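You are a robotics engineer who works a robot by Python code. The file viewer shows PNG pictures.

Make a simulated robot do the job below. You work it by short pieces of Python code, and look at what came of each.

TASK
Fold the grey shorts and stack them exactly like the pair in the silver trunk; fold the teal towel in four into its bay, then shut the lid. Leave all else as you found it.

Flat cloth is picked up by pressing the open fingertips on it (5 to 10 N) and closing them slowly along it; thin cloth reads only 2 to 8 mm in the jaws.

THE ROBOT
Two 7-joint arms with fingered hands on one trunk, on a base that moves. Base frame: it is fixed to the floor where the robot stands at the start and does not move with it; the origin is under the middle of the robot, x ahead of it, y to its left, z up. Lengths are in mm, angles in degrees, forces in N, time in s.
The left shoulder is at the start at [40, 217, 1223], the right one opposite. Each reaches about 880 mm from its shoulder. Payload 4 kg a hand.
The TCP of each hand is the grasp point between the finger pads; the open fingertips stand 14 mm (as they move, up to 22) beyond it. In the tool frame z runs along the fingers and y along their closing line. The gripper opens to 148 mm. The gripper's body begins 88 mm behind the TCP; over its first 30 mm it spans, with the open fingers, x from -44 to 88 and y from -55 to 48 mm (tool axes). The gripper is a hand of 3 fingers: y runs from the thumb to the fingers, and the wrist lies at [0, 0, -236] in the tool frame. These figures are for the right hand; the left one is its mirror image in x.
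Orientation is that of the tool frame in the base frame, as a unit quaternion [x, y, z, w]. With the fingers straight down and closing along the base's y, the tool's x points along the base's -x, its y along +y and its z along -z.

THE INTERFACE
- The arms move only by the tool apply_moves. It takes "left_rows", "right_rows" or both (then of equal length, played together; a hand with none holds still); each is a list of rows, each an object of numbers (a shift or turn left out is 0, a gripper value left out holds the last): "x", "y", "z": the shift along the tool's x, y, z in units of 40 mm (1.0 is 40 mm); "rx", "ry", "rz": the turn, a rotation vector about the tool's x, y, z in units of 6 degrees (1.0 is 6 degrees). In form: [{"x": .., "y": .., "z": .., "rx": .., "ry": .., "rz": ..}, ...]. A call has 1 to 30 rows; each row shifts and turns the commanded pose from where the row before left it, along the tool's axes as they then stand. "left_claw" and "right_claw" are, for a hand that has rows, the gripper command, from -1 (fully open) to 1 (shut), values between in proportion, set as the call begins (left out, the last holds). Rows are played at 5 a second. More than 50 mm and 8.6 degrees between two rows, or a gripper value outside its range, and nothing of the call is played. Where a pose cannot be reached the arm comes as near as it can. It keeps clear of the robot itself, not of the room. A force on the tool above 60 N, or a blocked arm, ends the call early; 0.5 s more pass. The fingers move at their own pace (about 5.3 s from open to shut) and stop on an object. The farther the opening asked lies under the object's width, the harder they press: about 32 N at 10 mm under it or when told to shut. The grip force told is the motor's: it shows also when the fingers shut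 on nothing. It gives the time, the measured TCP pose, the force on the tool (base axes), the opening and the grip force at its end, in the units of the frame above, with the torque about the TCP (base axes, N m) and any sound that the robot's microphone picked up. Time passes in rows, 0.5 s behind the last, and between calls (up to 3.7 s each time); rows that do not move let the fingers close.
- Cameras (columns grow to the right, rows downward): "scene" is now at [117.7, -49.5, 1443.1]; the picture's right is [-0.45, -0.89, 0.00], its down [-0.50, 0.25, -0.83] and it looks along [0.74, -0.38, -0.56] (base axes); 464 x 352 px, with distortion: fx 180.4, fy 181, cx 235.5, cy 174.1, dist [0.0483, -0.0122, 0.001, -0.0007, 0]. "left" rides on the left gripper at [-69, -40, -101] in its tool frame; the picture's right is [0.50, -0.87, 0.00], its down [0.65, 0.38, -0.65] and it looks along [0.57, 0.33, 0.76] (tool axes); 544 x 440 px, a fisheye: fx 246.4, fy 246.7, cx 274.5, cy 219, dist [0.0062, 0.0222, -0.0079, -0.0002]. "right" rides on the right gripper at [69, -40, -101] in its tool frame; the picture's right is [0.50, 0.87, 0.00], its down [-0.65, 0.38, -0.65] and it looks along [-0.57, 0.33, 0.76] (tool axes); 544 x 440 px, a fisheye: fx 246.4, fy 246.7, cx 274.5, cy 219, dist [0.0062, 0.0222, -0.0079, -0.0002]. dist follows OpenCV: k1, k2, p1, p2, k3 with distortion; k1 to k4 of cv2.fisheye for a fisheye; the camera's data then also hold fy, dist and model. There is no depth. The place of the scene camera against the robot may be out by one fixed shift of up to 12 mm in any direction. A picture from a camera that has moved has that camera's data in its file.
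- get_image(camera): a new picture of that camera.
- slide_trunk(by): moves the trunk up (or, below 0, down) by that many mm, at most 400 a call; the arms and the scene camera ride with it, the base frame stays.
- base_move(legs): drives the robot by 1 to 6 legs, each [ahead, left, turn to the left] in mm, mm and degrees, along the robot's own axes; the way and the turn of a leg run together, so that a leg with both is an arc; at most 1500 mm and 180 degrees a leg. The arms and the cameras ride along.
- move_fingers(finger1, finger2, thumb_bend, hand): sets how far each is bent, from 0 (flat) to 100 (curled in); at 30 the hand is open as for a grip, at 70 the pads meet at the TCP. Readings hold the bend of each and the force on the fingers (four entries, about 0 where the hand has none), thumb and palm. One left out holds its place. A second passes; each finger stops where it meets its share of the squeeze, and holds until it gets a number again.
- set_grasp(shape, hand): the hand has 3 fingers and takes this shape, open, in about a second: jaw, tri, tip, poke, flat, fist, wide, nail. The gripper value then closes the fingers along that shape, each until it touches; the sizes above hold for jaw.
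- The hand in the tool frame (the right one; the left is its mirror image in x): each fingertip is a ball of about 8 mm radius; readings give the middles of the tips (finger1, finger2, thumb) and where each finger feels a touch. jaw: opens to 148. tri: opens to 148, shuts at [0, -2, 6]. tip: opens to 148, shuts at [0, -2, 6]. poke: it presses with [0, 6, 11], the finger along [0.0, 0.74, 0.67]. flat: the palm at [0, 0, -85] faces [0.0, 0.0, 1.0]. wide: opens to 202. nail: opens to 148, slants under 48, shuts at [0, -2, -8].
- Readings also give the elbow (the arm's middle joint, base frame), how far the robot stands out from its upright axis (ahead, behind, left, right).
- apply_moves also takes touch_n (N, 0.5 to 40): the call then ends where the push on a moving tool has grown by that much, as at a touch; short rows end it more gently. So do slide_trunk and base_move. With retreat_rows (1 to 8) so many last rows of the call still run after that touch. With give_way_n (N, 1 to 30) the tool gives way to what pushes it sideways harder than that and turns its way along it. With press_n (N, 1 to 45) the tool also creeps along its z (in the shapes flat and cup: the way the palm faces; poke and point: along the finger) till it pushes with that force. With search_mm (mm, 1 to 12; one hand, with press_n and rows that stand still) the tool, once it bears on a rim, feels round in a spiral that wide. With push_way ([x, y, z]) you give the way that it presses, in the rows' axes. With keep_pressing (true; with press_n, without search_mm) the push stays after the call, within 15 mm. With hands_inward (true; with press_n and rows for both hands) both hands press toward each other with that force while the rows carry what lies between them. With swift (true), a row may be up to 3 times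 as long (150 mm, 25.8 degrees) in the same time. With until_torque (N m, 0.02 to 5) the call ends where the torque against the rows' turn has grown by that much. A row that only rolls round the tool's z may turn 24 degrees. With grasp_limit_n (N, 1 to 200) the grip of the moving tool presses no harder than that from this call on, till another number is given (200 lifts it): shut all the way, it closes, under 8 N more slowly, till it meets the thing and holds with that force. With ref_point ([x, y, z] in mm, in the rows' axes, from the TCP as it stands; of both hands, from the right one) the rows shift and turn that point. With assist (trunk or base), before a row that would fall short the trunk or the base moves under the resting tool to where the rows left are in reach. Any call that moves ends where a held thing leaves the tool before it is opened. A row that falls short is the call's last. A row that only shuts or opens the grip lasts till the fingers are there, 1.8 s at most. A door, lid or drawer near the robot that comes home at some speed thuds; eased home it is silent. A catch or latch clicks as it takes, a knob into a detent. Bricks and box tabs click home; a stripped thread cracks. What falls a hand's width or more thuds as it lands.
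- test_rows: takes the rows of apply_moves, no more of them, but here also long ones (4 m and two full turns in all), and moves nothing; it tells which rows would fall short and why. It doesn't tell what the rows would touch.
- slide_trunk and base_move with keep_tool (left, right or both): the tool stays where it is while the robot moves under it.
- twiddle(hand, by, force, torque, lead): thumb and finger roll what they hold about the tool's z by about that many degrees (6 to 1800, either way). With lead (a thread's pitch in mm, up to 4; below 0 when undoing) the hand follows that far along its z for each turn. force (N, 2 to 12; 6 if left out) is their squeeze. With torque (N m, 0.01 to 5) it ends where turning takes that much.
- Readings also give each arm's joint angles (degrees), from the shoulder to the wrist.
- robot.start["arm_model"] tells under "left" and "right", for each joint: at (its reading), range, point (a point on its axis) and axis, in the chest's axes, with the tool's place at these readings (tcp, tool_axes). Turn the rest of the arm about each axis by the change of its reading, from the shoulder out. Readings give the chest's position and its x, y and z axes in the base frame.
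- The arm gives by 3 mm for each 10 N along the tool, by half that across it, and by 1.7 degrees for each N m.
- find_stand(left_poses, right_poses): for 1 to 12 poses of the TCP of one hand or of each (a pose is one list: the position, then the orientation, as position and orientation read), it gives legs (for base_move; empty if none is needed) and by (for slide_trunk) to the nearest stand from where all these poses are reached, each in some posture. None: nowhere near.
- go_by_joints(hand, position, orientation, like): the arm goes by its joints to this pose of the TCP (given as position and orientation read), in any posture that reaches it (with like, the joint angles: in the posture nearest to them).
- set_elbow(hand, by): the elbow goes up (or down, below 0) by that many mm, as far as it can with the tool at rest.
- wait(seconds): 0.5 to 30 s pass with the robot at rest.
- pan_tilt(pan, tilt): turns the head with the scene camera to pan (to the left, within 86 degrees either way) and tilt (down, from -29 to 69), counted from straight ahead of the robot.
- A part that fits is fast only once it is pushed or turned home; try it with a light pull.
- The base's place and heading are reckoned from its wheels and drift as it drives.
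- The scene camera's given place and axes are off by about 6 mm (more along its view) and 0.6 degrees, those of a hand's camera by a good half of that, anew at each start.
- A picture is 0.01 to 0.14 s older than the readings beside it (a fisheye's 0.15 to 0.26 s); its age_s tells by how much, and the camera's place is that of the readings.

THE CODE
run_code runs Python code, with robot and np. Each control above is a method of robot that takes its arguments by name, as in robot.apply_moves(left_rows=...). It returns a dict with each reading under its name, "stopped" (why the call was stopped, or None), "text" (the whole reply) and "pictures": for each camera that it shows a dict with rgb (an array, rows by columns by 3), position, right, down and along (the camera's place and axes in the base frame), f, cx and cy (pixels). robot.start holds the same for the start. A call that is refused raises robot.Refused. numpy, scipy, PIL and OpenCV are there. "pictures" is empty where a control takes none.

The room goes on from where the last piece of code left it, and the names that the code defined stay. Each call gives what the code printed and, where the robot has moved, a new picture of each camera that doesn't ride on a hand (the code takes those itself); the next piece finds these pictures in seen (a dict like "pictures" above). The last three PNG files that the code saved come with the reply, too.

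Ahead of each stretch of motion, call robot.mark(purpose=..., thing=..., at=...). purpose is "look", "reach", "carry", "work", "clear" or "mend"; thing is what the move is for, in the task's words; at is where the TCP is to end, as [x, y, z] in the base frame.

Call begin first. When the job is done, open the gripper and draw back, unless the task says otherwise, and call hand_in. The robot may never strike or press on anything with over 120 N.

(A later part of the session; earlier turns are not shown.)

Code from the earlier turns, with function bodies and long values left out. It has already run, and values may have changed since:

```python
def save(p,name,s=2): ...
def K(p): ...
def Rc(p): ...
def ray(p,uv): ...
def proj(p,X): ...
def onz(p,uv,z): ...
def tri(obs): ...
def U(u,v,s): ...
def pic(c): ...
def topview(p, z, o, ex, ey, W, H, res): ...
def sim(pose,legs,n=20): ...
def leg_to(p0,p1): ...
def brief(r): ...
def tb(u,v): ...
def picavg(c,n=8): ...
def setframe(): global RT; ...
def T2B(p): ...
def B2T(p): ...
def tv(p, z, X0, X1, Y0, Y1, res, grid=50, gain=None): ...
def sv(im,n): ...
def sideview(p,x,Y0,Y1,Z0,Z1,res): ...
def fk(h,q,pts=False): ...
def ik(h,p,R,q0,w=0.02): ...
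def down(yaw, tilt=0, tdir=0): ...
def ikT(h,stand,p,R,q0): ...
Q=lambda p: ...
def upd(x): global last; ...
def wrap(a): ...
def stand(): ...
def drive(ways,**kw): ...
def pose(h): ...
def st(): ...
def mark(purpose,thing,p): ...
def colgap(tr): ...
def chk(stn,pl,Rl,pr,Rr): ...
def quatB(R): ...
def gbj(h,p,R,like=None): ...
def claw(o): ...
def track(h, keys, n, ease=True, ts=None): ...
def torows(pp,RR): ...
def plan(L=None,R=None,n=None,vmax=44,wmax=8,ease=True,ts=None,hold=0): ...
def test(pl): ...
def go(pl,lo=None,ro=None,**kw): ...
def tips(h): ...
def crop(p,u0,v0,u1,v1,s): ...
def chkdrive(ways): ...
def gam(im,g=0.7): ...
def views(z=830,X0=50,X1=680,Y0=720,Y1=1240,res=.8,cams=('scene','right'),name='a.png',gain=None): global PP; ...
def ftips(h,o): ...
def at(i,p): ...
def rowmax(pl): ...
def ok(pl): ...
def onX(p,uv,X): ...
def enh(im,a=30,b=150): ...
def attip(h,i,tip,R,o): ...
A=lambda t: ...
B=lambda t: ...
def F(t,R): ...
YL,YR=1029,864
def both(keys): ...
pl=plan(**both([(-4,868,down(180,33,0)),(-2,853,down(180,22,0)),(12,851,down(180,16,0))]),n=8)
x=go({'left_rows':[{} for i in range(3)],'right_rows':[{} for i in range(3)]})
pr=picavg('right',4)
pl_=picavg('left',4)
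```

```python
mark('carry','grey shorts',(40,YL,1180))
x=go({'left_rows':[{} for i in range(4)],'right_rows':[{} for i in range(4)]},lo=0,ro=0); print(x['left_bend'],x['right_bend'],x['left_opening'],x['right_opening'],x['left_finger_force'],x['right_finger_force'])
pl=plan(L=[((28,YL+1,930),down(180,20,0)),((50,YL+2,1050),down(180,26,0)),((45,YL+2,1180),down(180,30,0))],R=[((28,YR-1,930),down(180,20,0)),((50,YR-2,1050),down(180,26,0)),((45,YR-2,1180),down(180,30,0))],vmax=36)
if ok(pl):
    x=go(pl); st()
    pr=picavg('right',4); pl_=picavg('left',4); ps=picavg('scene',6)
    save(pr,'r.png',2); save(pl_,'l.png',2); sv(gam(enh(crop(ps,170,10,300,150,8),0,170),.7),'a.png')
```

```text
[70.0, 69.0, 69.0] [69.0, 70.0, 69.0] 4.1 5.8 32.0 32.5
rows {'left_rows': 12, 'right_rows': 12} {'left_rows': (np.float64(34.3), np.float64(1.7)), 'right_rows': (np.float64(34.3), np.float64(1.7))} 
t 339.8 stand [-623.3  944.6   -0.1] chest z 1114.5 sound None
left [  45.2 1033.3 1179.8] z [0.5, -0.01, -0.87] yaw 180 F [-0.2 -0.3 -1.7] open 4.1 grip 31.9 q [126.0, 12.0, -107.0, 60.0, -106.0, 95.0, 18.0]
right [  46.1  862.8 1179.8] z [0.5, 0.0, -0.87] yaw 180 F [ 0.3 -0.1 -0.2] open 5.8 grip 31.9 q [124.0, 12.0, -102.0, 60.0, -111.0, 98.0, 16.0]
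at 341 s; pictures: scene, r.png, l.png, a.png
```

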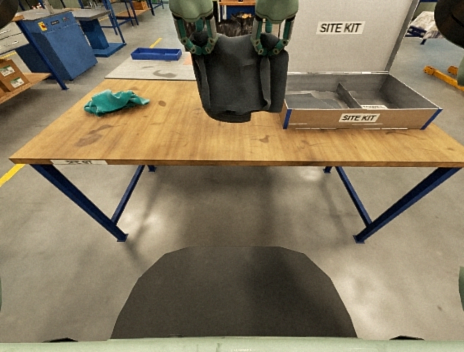

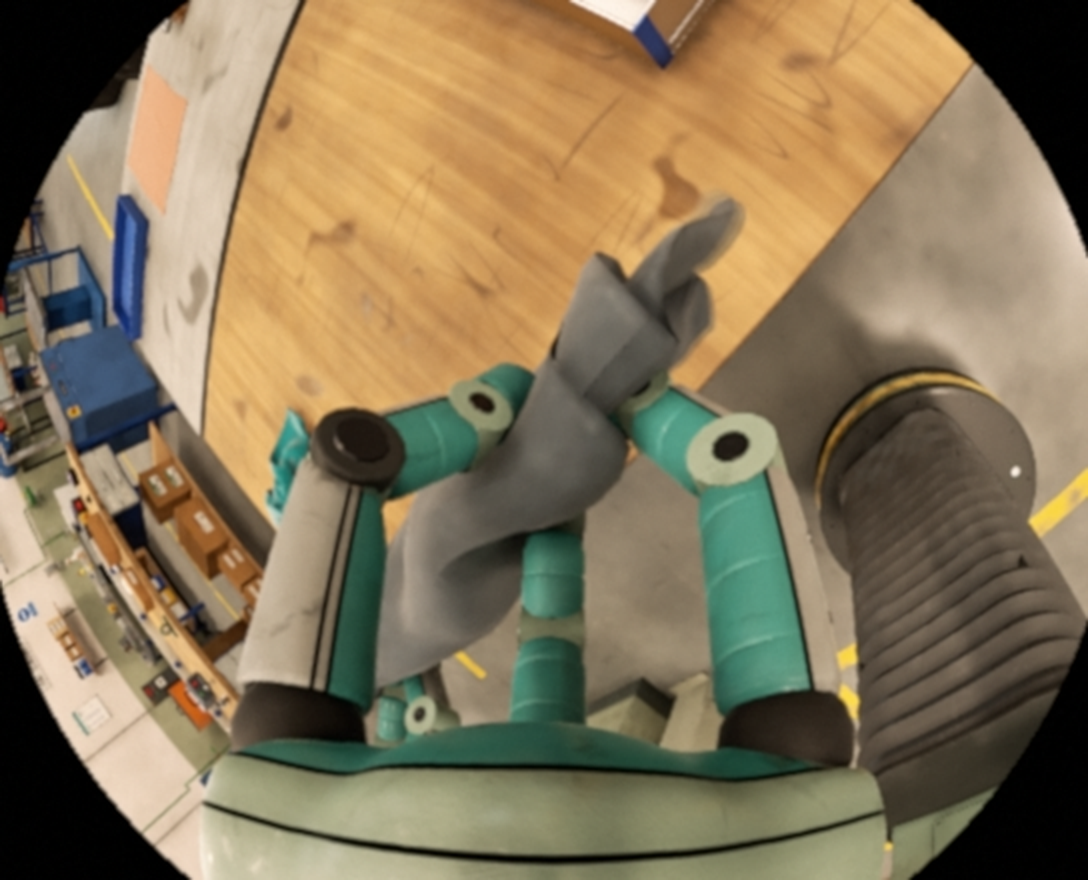

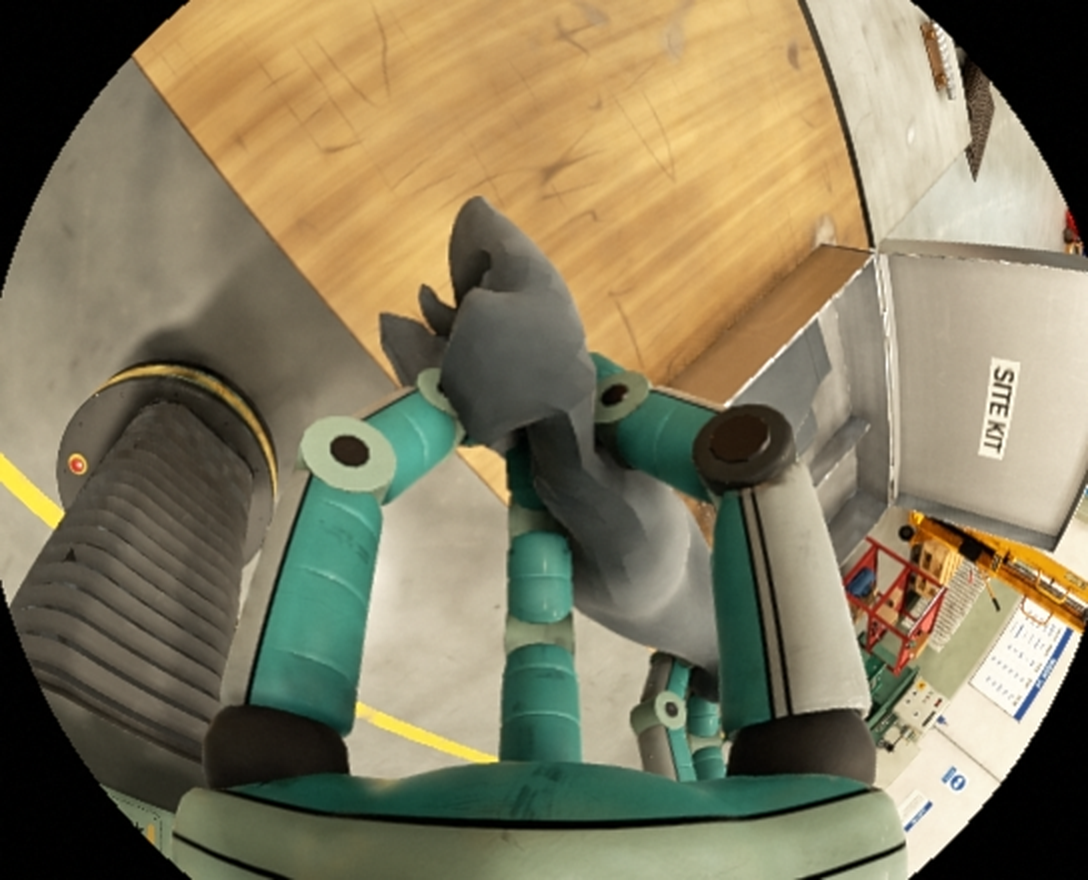

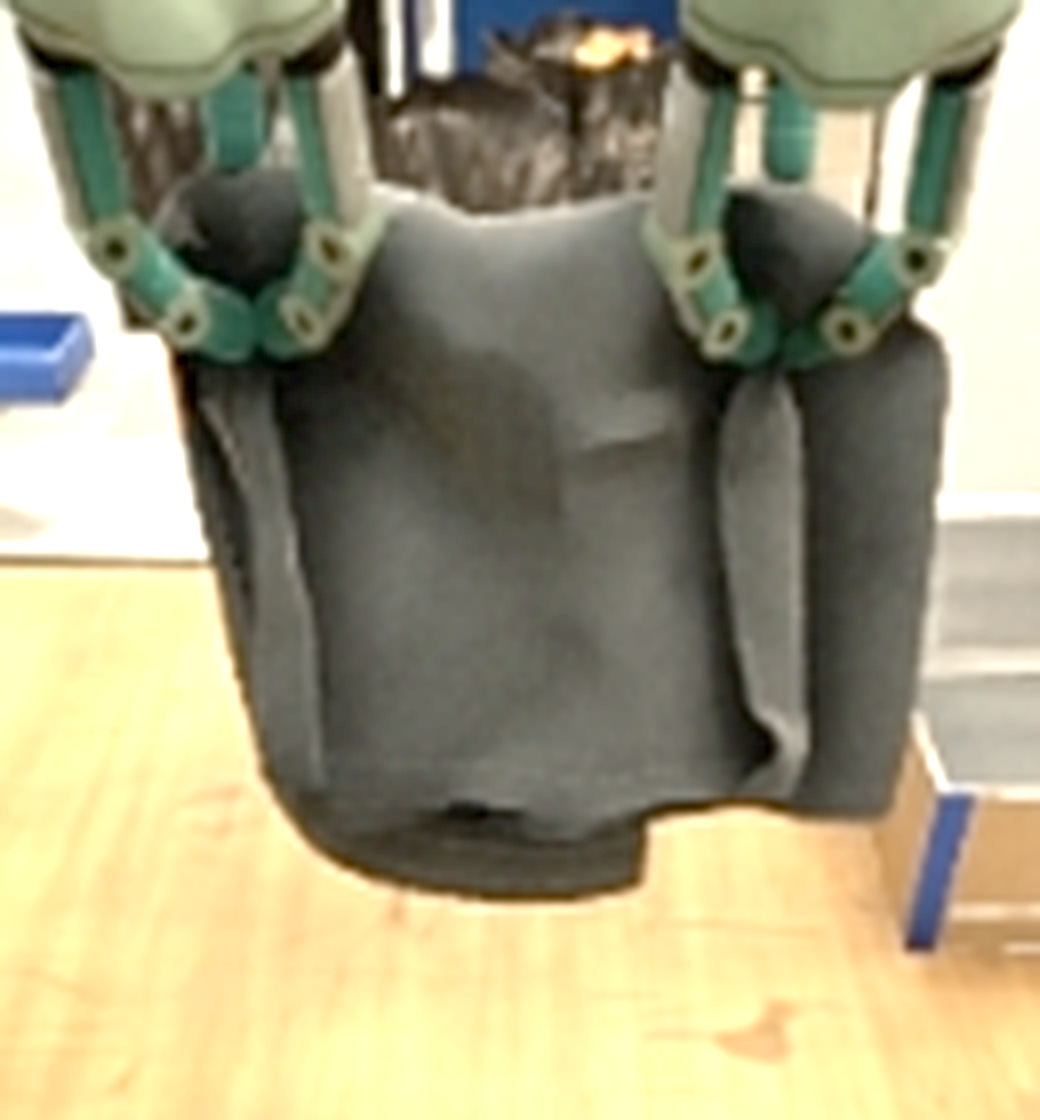

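```python
for uv in [(255,340),(780,345),(500,895),(640,885),(560,835),(880,820),(790,800),(320,790)]:
    print(uv,onX(ps,[170+(uv[0]+.5)/8-.5,10+(uv[1]+.5)/8-.5],42).round())
print(chkdrive([(-310,945,0)]))
mark('mend','grey shorts',(300,1033,864))
drive([(-310,945,0)],keep_tool='both'); st()
pL0,_=pose('left'); pR0,_=pose('right')
def bothT(keys,yl,yr): return dict(L=[((x,yl,z),R) for x,z,R in keys],R=[((x,yr,z),R) for x,z,R in keys])
pl=plan(**bothT([(62,1080,down(180,20,0)),(80,1035,down(180,14,0)),(130,992,down(180,8,0)),(205,928,down(180,3,0)),(280,876,down(180,0,0)),(305,866,down(180,0,0))],pL0[1],pR0[1]),vmax=32)
if ok(pl):
    go(pl); st()
    pr=picavg('right',4); pl_=picavg('left',4); ps=picavg('scene',6)
    save(pr,'r.png',2); save(pl_,'l.png',2)
    sv(np.hstack([tv(p,838,0,400,760,1130,.7,gain=(20,180)) for p in (pl_,ps,pr)]),'c.png')
```

```text
(255, 340) [  42. 1034. 1166.]
(780, 345) [  42.  865. 1165.]
(500, 895) [ 42. 958. 967.]
(640, 885) [ 42. 899. 972.]
(560, 835) [ 42. 933. 995.]
(880, 820) [  42.  802. 1001.]
(790, 800) [  42.  840. 1010.]
(320, 790) [  42. 1030. 1014.]
89.99999990057881
legs [[313.0, 1.0, 0.0]] max X -310.0
t 347.8 stand [-321.7  947.    -0.2] chest z 1114.3 sound None
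left [  33.6 1030.6 1180.3] z [0.5, -0.01, -0.87] yaw 180 F [ 0.1 -0.5 -2.4] open 4.1 grip 32.3 q [146.0, 29.0, -91.0, 125.0, -98.0, 104.0, 63.0]
right [  35.   859.5 1180. ] z [0.5, -0.0, -0.87] yaw 180 F [ 0.8  0.  -0.1] open 5.8 grip 31.7 q [141.0, 28.0, -86.0, 125.0, -103.0, 110.0, 62.0]
rows {'left_rows': 18, 'right_rows': 18} {'left_rows': (np.float64(31.8), np.float64(3.5)), 'right_rows': (np.float64(31.8), np.float64(3.5))} 
t 353.3 stand [-321.8  947.1   -0.2] chest z 1114.3 sound None
left [ 306.8 1030.5  865.9] z [0.0, 0.0, -1.0] yaw 180 F [-0.7 -1.2  0. ] open 4.3 grip 31.5 q [98.0, 10.0, -112.0, 56.0, -99.0, 92.0, 16.0]
right [305.4 859.9 866.3] z [0.0, -0.0, -1.0] yaw 180 F [-0.4  0.5  0.4] open 6.1 grip 32.2 q [97.0, 10.0, -108.0, 57.0, -104.0, 95.0, 15.0]
at 353 s; pictures: scene, r.png, l.png, c.png
```

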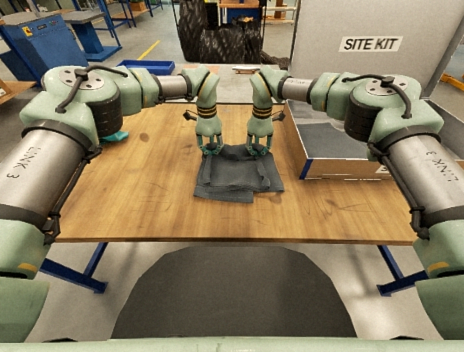

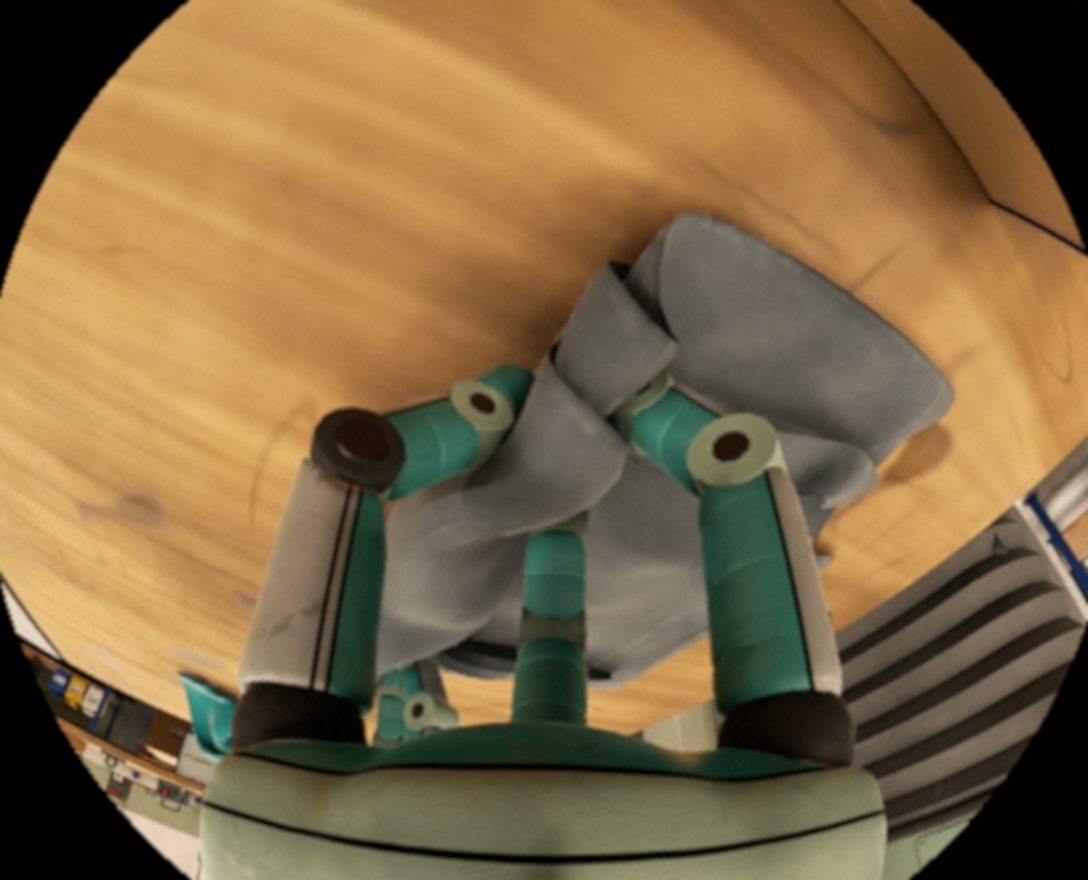

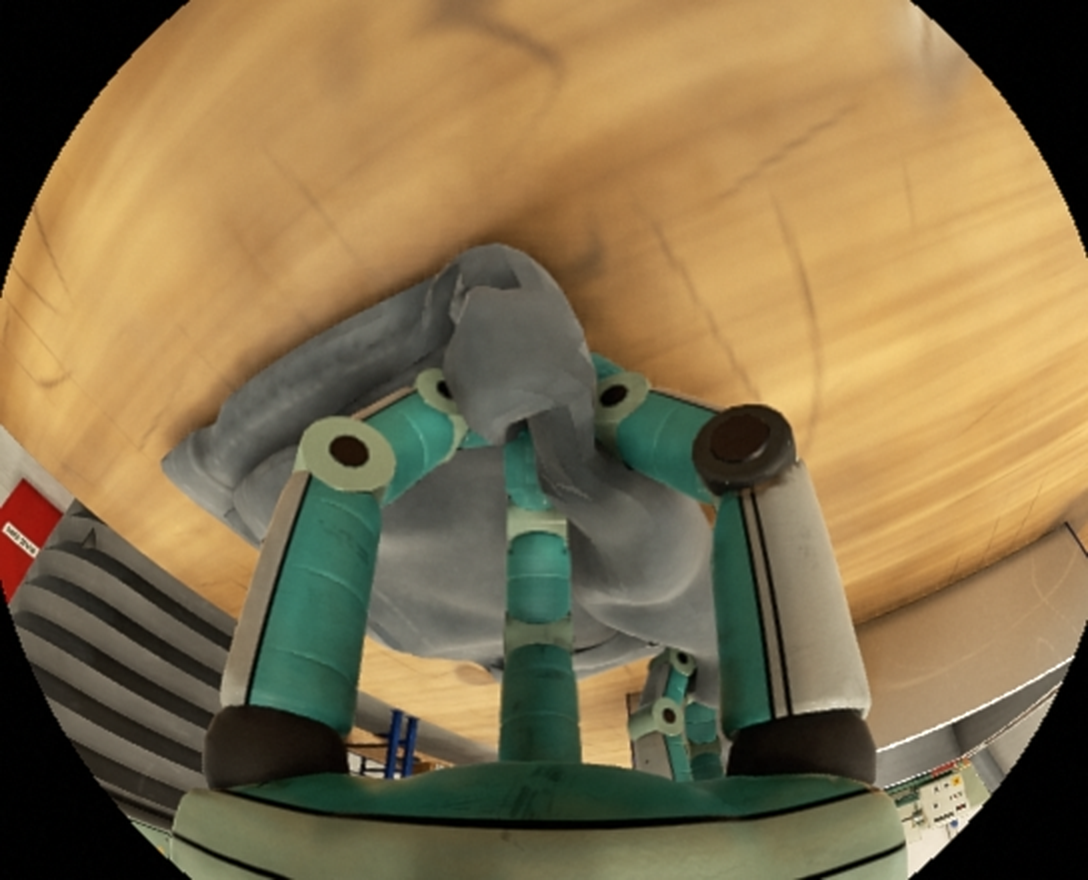

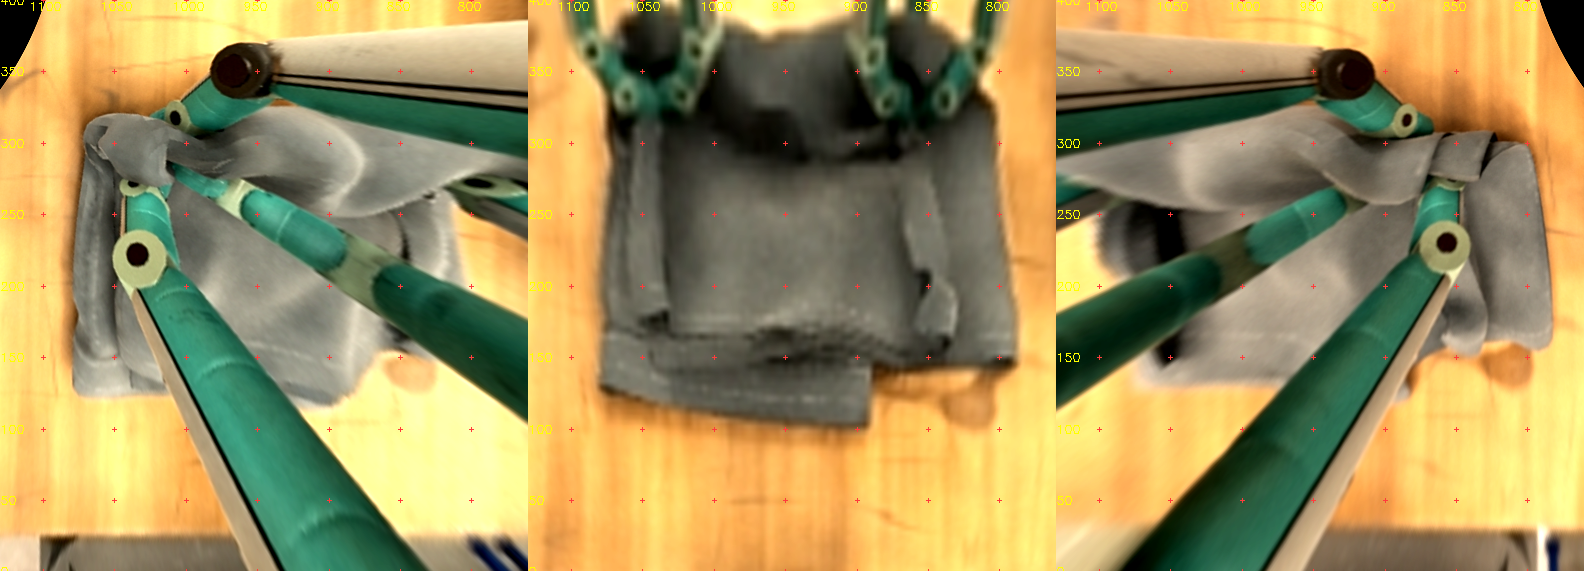

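```python
ps=picavg('scene',10)
sv(gam(enh(crop(ps,185,135,295,212,11),10,150),.8),'a.png')
sv(enh(crop(pr,290,90,490,310,5),40,170),'b.png')
sv(enh(crop(pl_,70,110,310,350,4),40,170),'c.png')
```

```text
at 353 s; pictures: a.png, b.png, c.png
```

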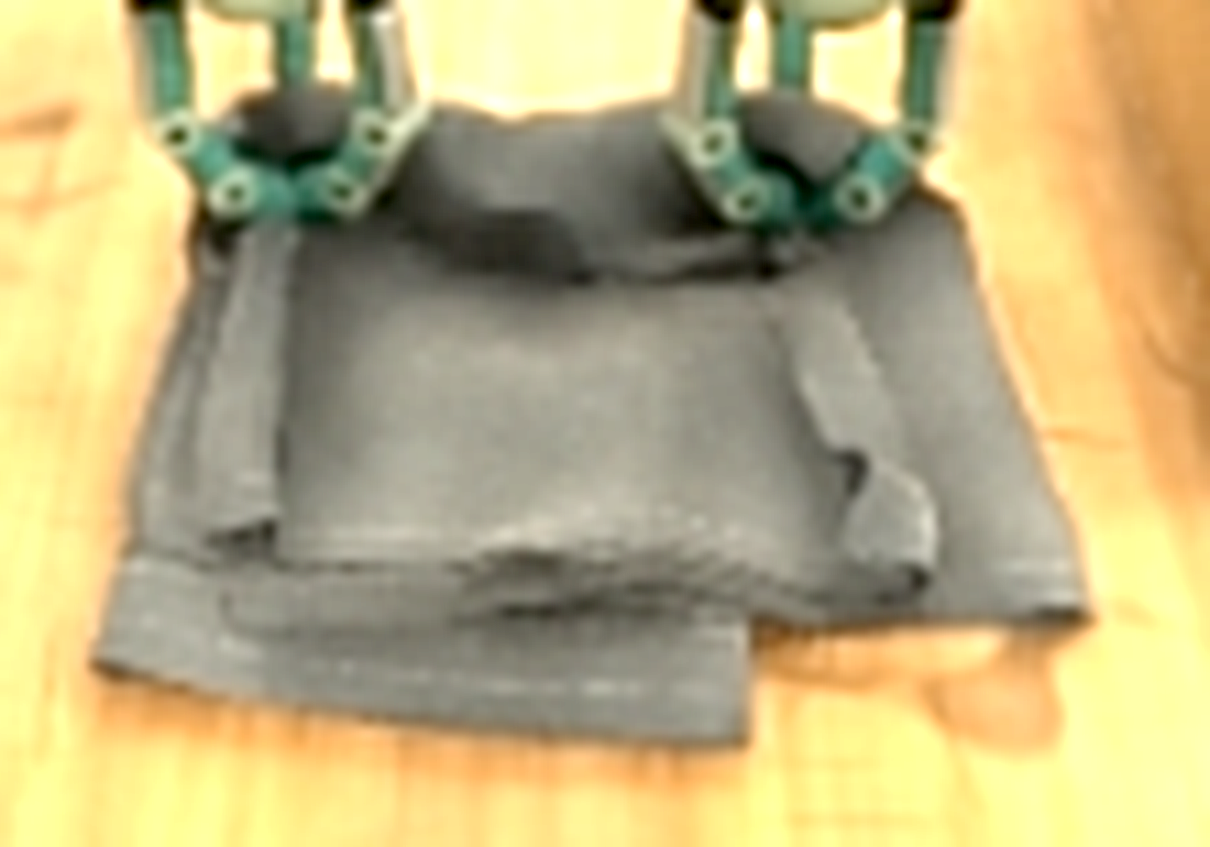

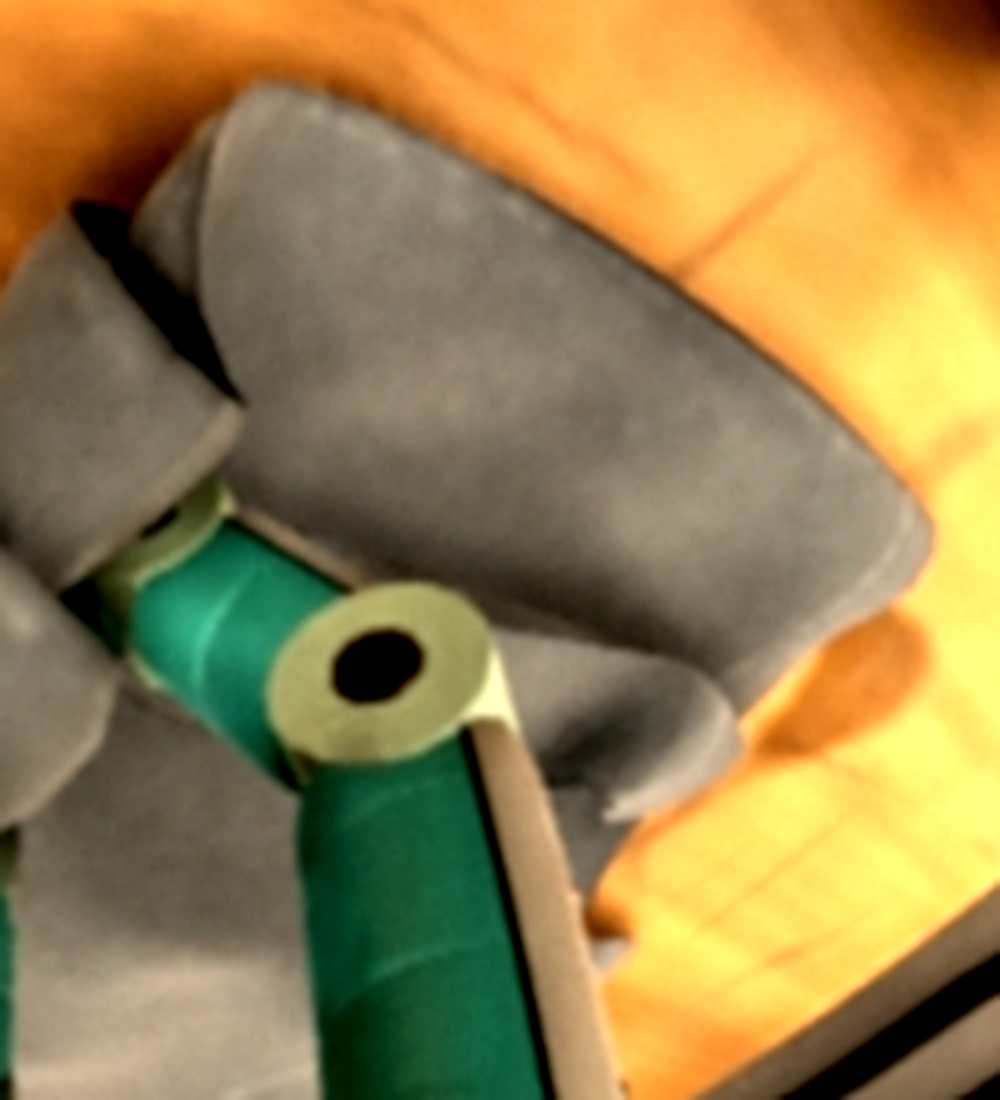

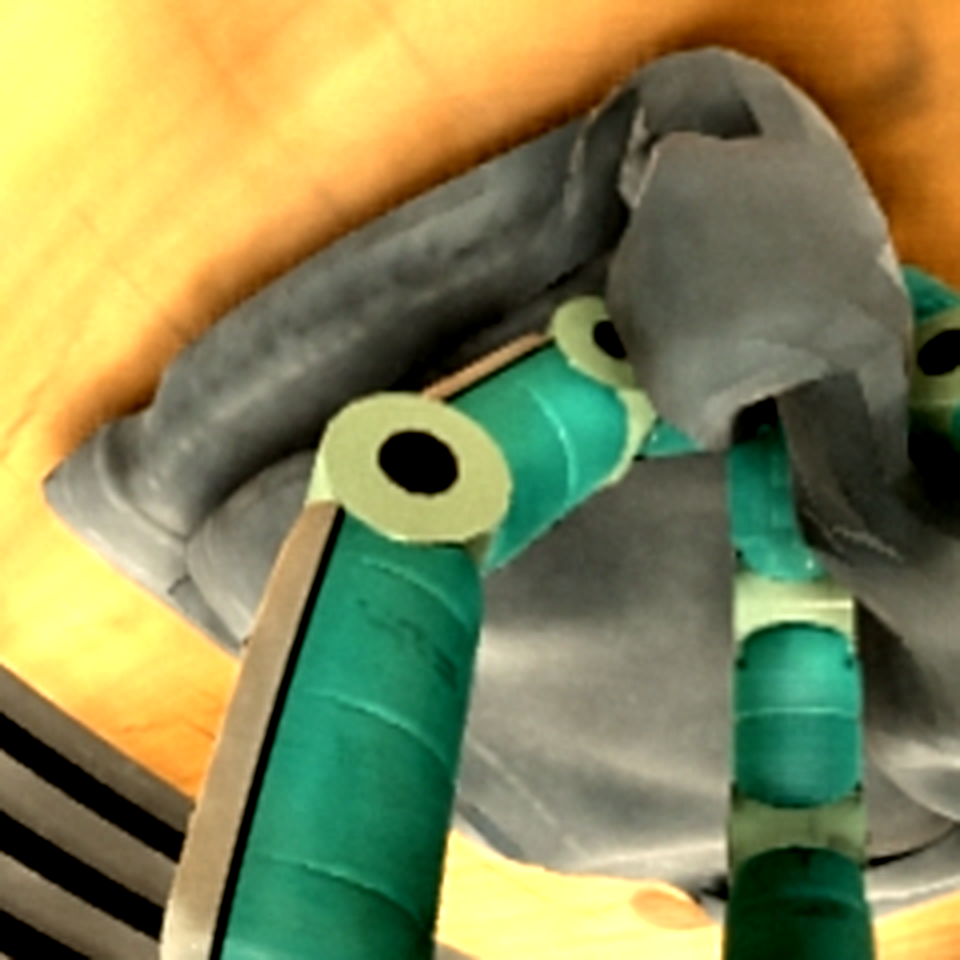

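```python
pR0,_=pose('right')
RS=down(270,14,90)
fm2=np.array([0,.5*43,6.])
S=lambda t:(np.array(t,float)-RS@fm2,RS)
mark('mend','grey shorts',S((208,775,870))[0])
go({'right_rows':[{} for i in range(8)]},ro=70)
pl=plan(R=[(pR0+[0,-2,62],None),(pR0+[-50,10,75],down(225,7,90)),S((208,888,885)),S((208,888,850))])
if ok(pl):
    go(pl); st(); print(tips('right').round())
    pr=picavg('right',4); ps=picavg('scene',6)
    save(pr,'r.png',2); sv(gam(enh(crop(ps,185,135,305,212,10),10,150),.8),'a.png')
```

```text
rows {'right_rows': 18} {'right_rows': (np.float64(25.9), np.float64(7.8))} 
t 359.8 stand [-321.8  947.1   -0.1] chest z 1114.3 sound None
left [ 306.5 1029.9  865.5] z [0.0, 0.0, -1.0] yaw 180 F [-0.5 -0.6  0. ] open 4.3 grip 32.1 q [98.0, 10.0, -113.0, 56.0, -99.0, 92.0, 16.0]
right [207.5 907.3 861.2] z [-0.0, 0.24, -0.97] yaw 270 F [-0.4 -0.4  1.6] open 71.3 grip 0.1 q [95.0, 23.0, -103.0, 90.0, -101.0, 79.0, -48.0]
[[245. 889. 849.]
 [170. 889. 851.]
 [208. 951. 866.]]
at 360 s; pictures: scene, r.png, a.png
```

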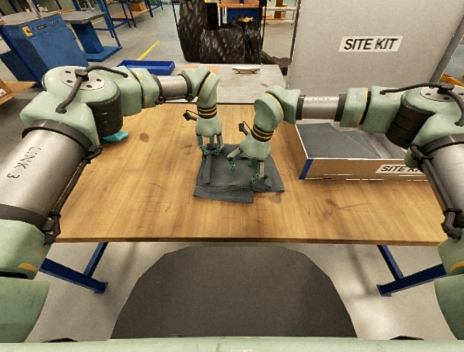

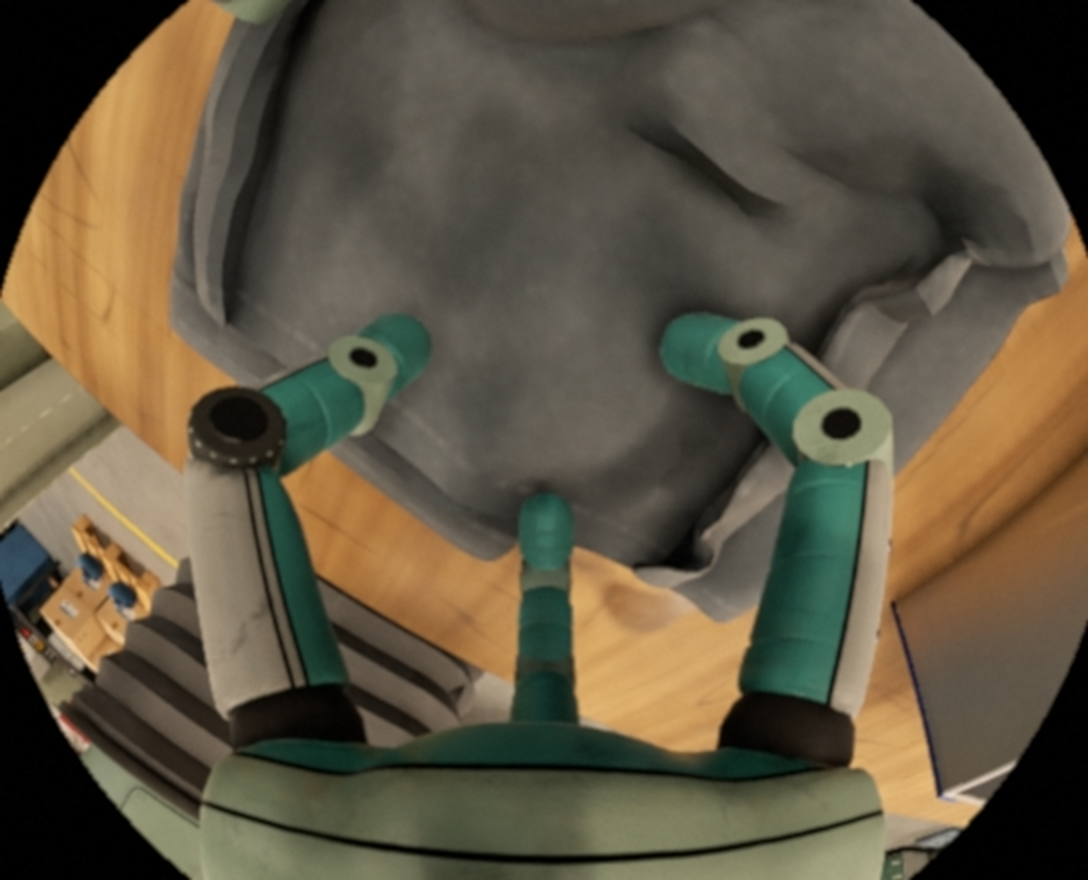

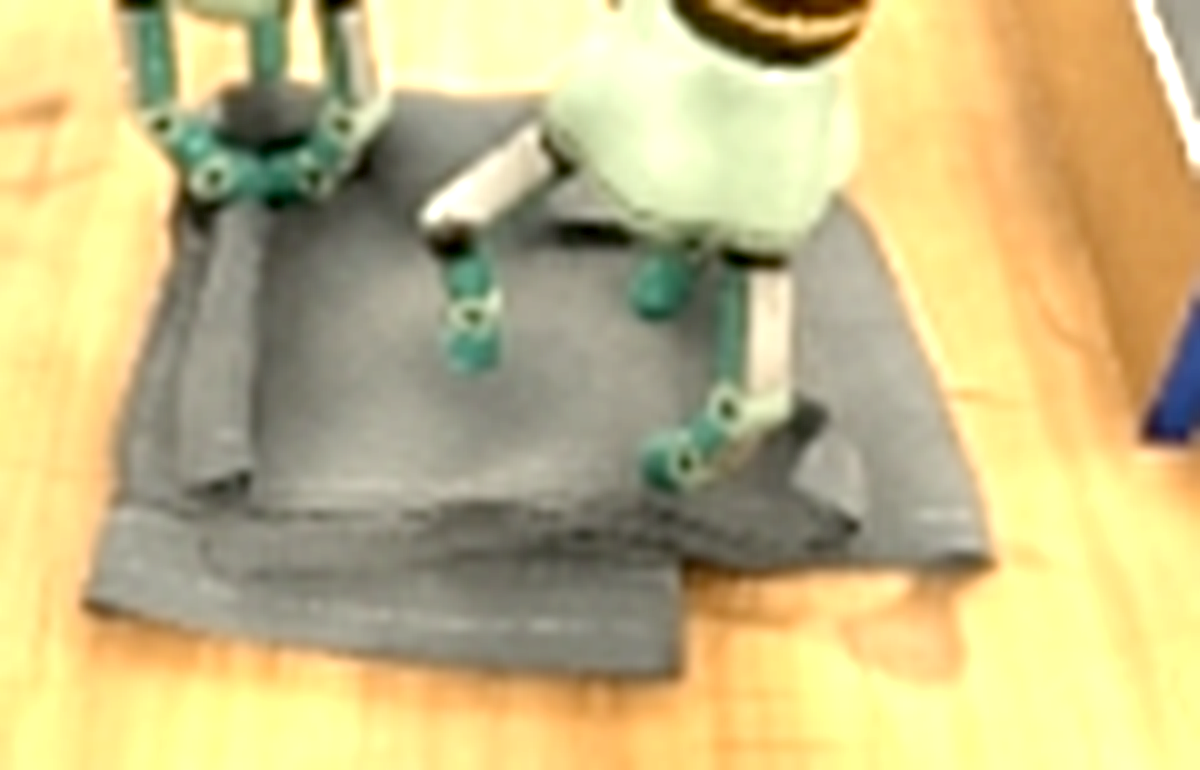

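```python
pl=plan(R=[S((208,880,843)),S((208,855,839)),S((208,825,835.5)),S((208,792,835)),S((208,782,848)),S((208,785,880))],vmax=12)
if ok(pl):
    go(pl); st(); print(tips('right').round())
    pr=picavg('right',4); ps=picavg('scene',6)
    save(pr,'r.png',2); sv(gam(enh(crop(ps,185,125,305,212,10),10,150),.8),'a.png')
    sv(np.hstack([tv(p,835,50,420,740,1110,.7,gain=(20,180)) for p in (ps,pr)]),'c.png')
```

```text
rows {'right_rows': 17} {'right_rows': (np.float64(11.9), np.float64(0.1))} 
t 363.5 stand [-321.8  947.1   -0.2] chest z 1114.3 sound None
left [ 306.5 1029.7  865.6] z [0.0, 0.0, -1.0] yaw 180 F [-0.6 -0.7  0.1] open 4.3 grip 32.4 q [98.0, 10.0, -113.0, 56.0, -99.0, 92.0, 16.0]
right [207.7 804.1 890.1] z [-0.0, 0.24, -0.97] yaw 270 F [-0.4 -0.3  0.6] open 71.0 grip 0.0 q [100.0, 36.0, -104.0, 94.0, -99.0, 83.0, -59.0]
[[246. 784. 879.]
 [170. 785. 880.]
 [208. 848. 895.]]
at 364 s; pictures: scene, r.png, a.png, c.png
```

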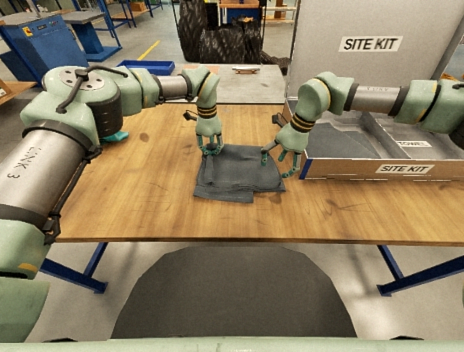

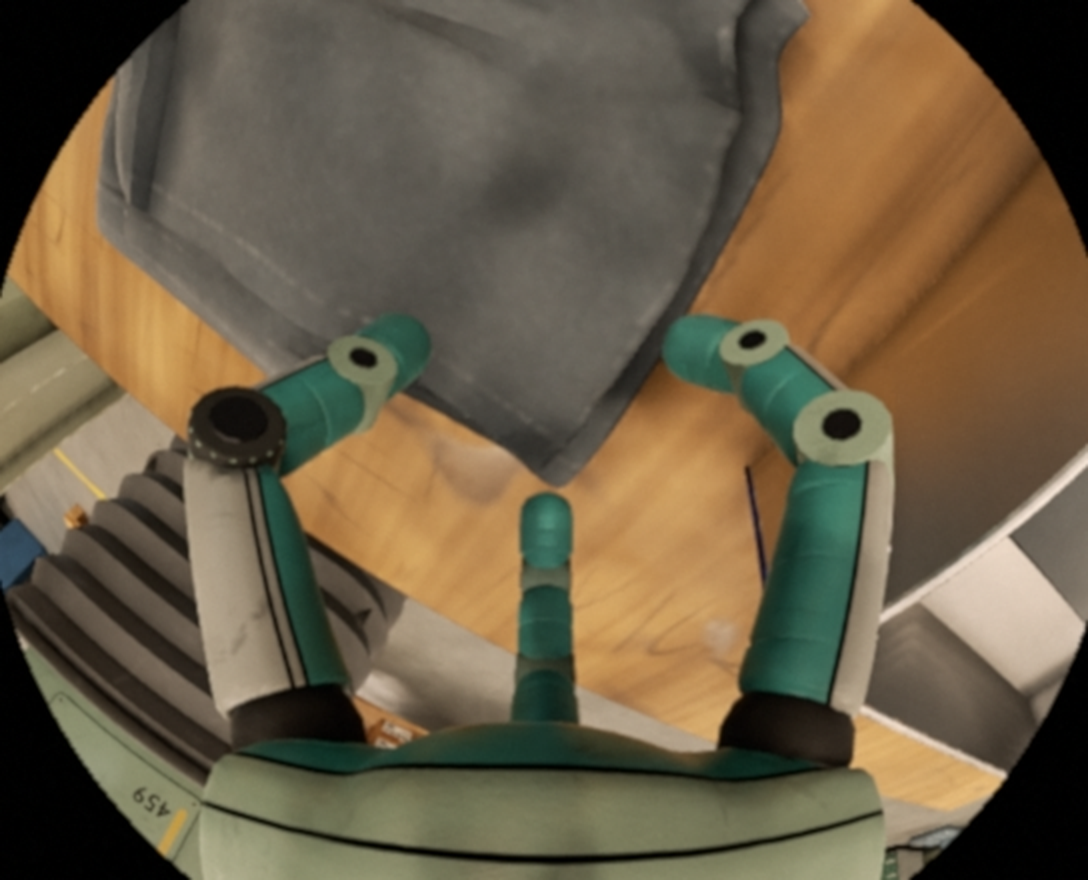

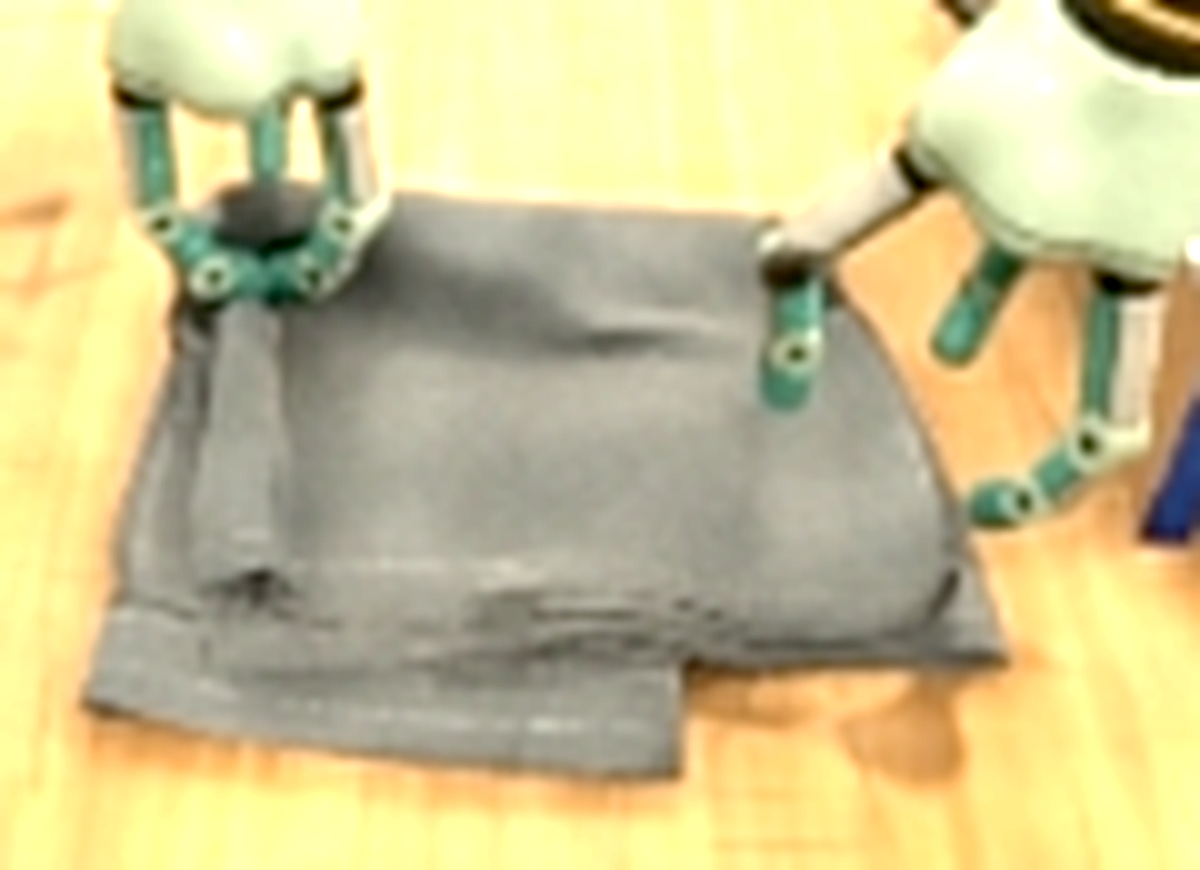

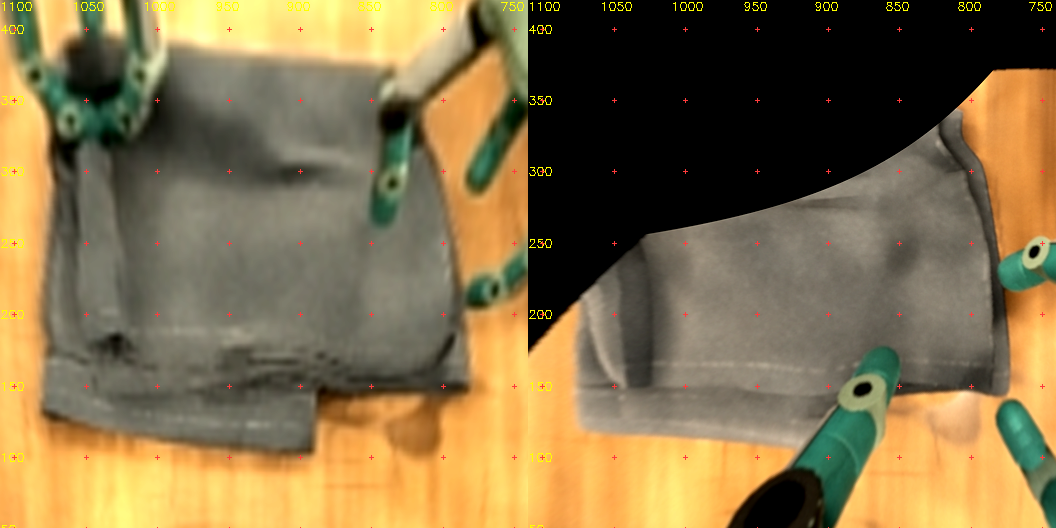

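```python
RQ=down(180,22,335)
Q=lambda t:(attip('right',1,t,RQ,70),RQ)
pl=plan(R=[((200,880,915),down(225,12,30)),Q((180,985,885)),Q((180,1003,848))],vmax=30)
pl2=None
if ok(pl):
    mark('mend','grey shorts',Q((180,1095,870))[0])
    go(pl); 
    pl=plan(R=[Q((181,1025,844)),Q((182,1055,841)),Q((182,1085,838)),Q((180,1098,846)),Q((172,1090,885))],vmax=12)
    if ok(pl): go(pl)
    st(); print(tips('right').round())
    pr=picavg('right',4); pl_=picavg('left',4); ps=picavg('scene',6)
    save(pr,'r.png',2); save(pl_,'l.png',2)
    sv(np.hstack([tv(p,835,50,420,740,1110,.7,gain=(20,180)) for p in (pl_,ps,pr)]),'c.png')
```

```text
rows {'right_rows': 16} {'right_rows': (np.float64(21.0), np.float64(8.0))} 
rows {'right_rows': 15} {'right_rows': (np.float64(11.9), np.float64(0.1))} 
t 371.9 stand [-321.8  947.1   -0.1] chest z 1111.3 sound None
left [ 306.5 1030.9  865.5] z [0.0, 0.0, -1.0] yaw 180 F [-0.2 -0.9 -0.9] open 4.3 grip 31.7 q [99.0, 10.0, -114.0, 56.0, -98.0, 92.0, 16.0]
right [ 189.8 1054.1  904.1] z [0.34, -0.15, -0.93] yaw 182 F [ 0.8 -0.1  0.7] open 71.6 grip 0.0 q [98.0, -9.0, -97.0, 82.0, -138.0, 112.0, 54.0]
[[ 170. 1015.  897.]
 [ 172. 1089.  885.]
 [ 233. 1054.  913.]]
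at 372 s; pictures: scene, r.png, l.png, c.png
```

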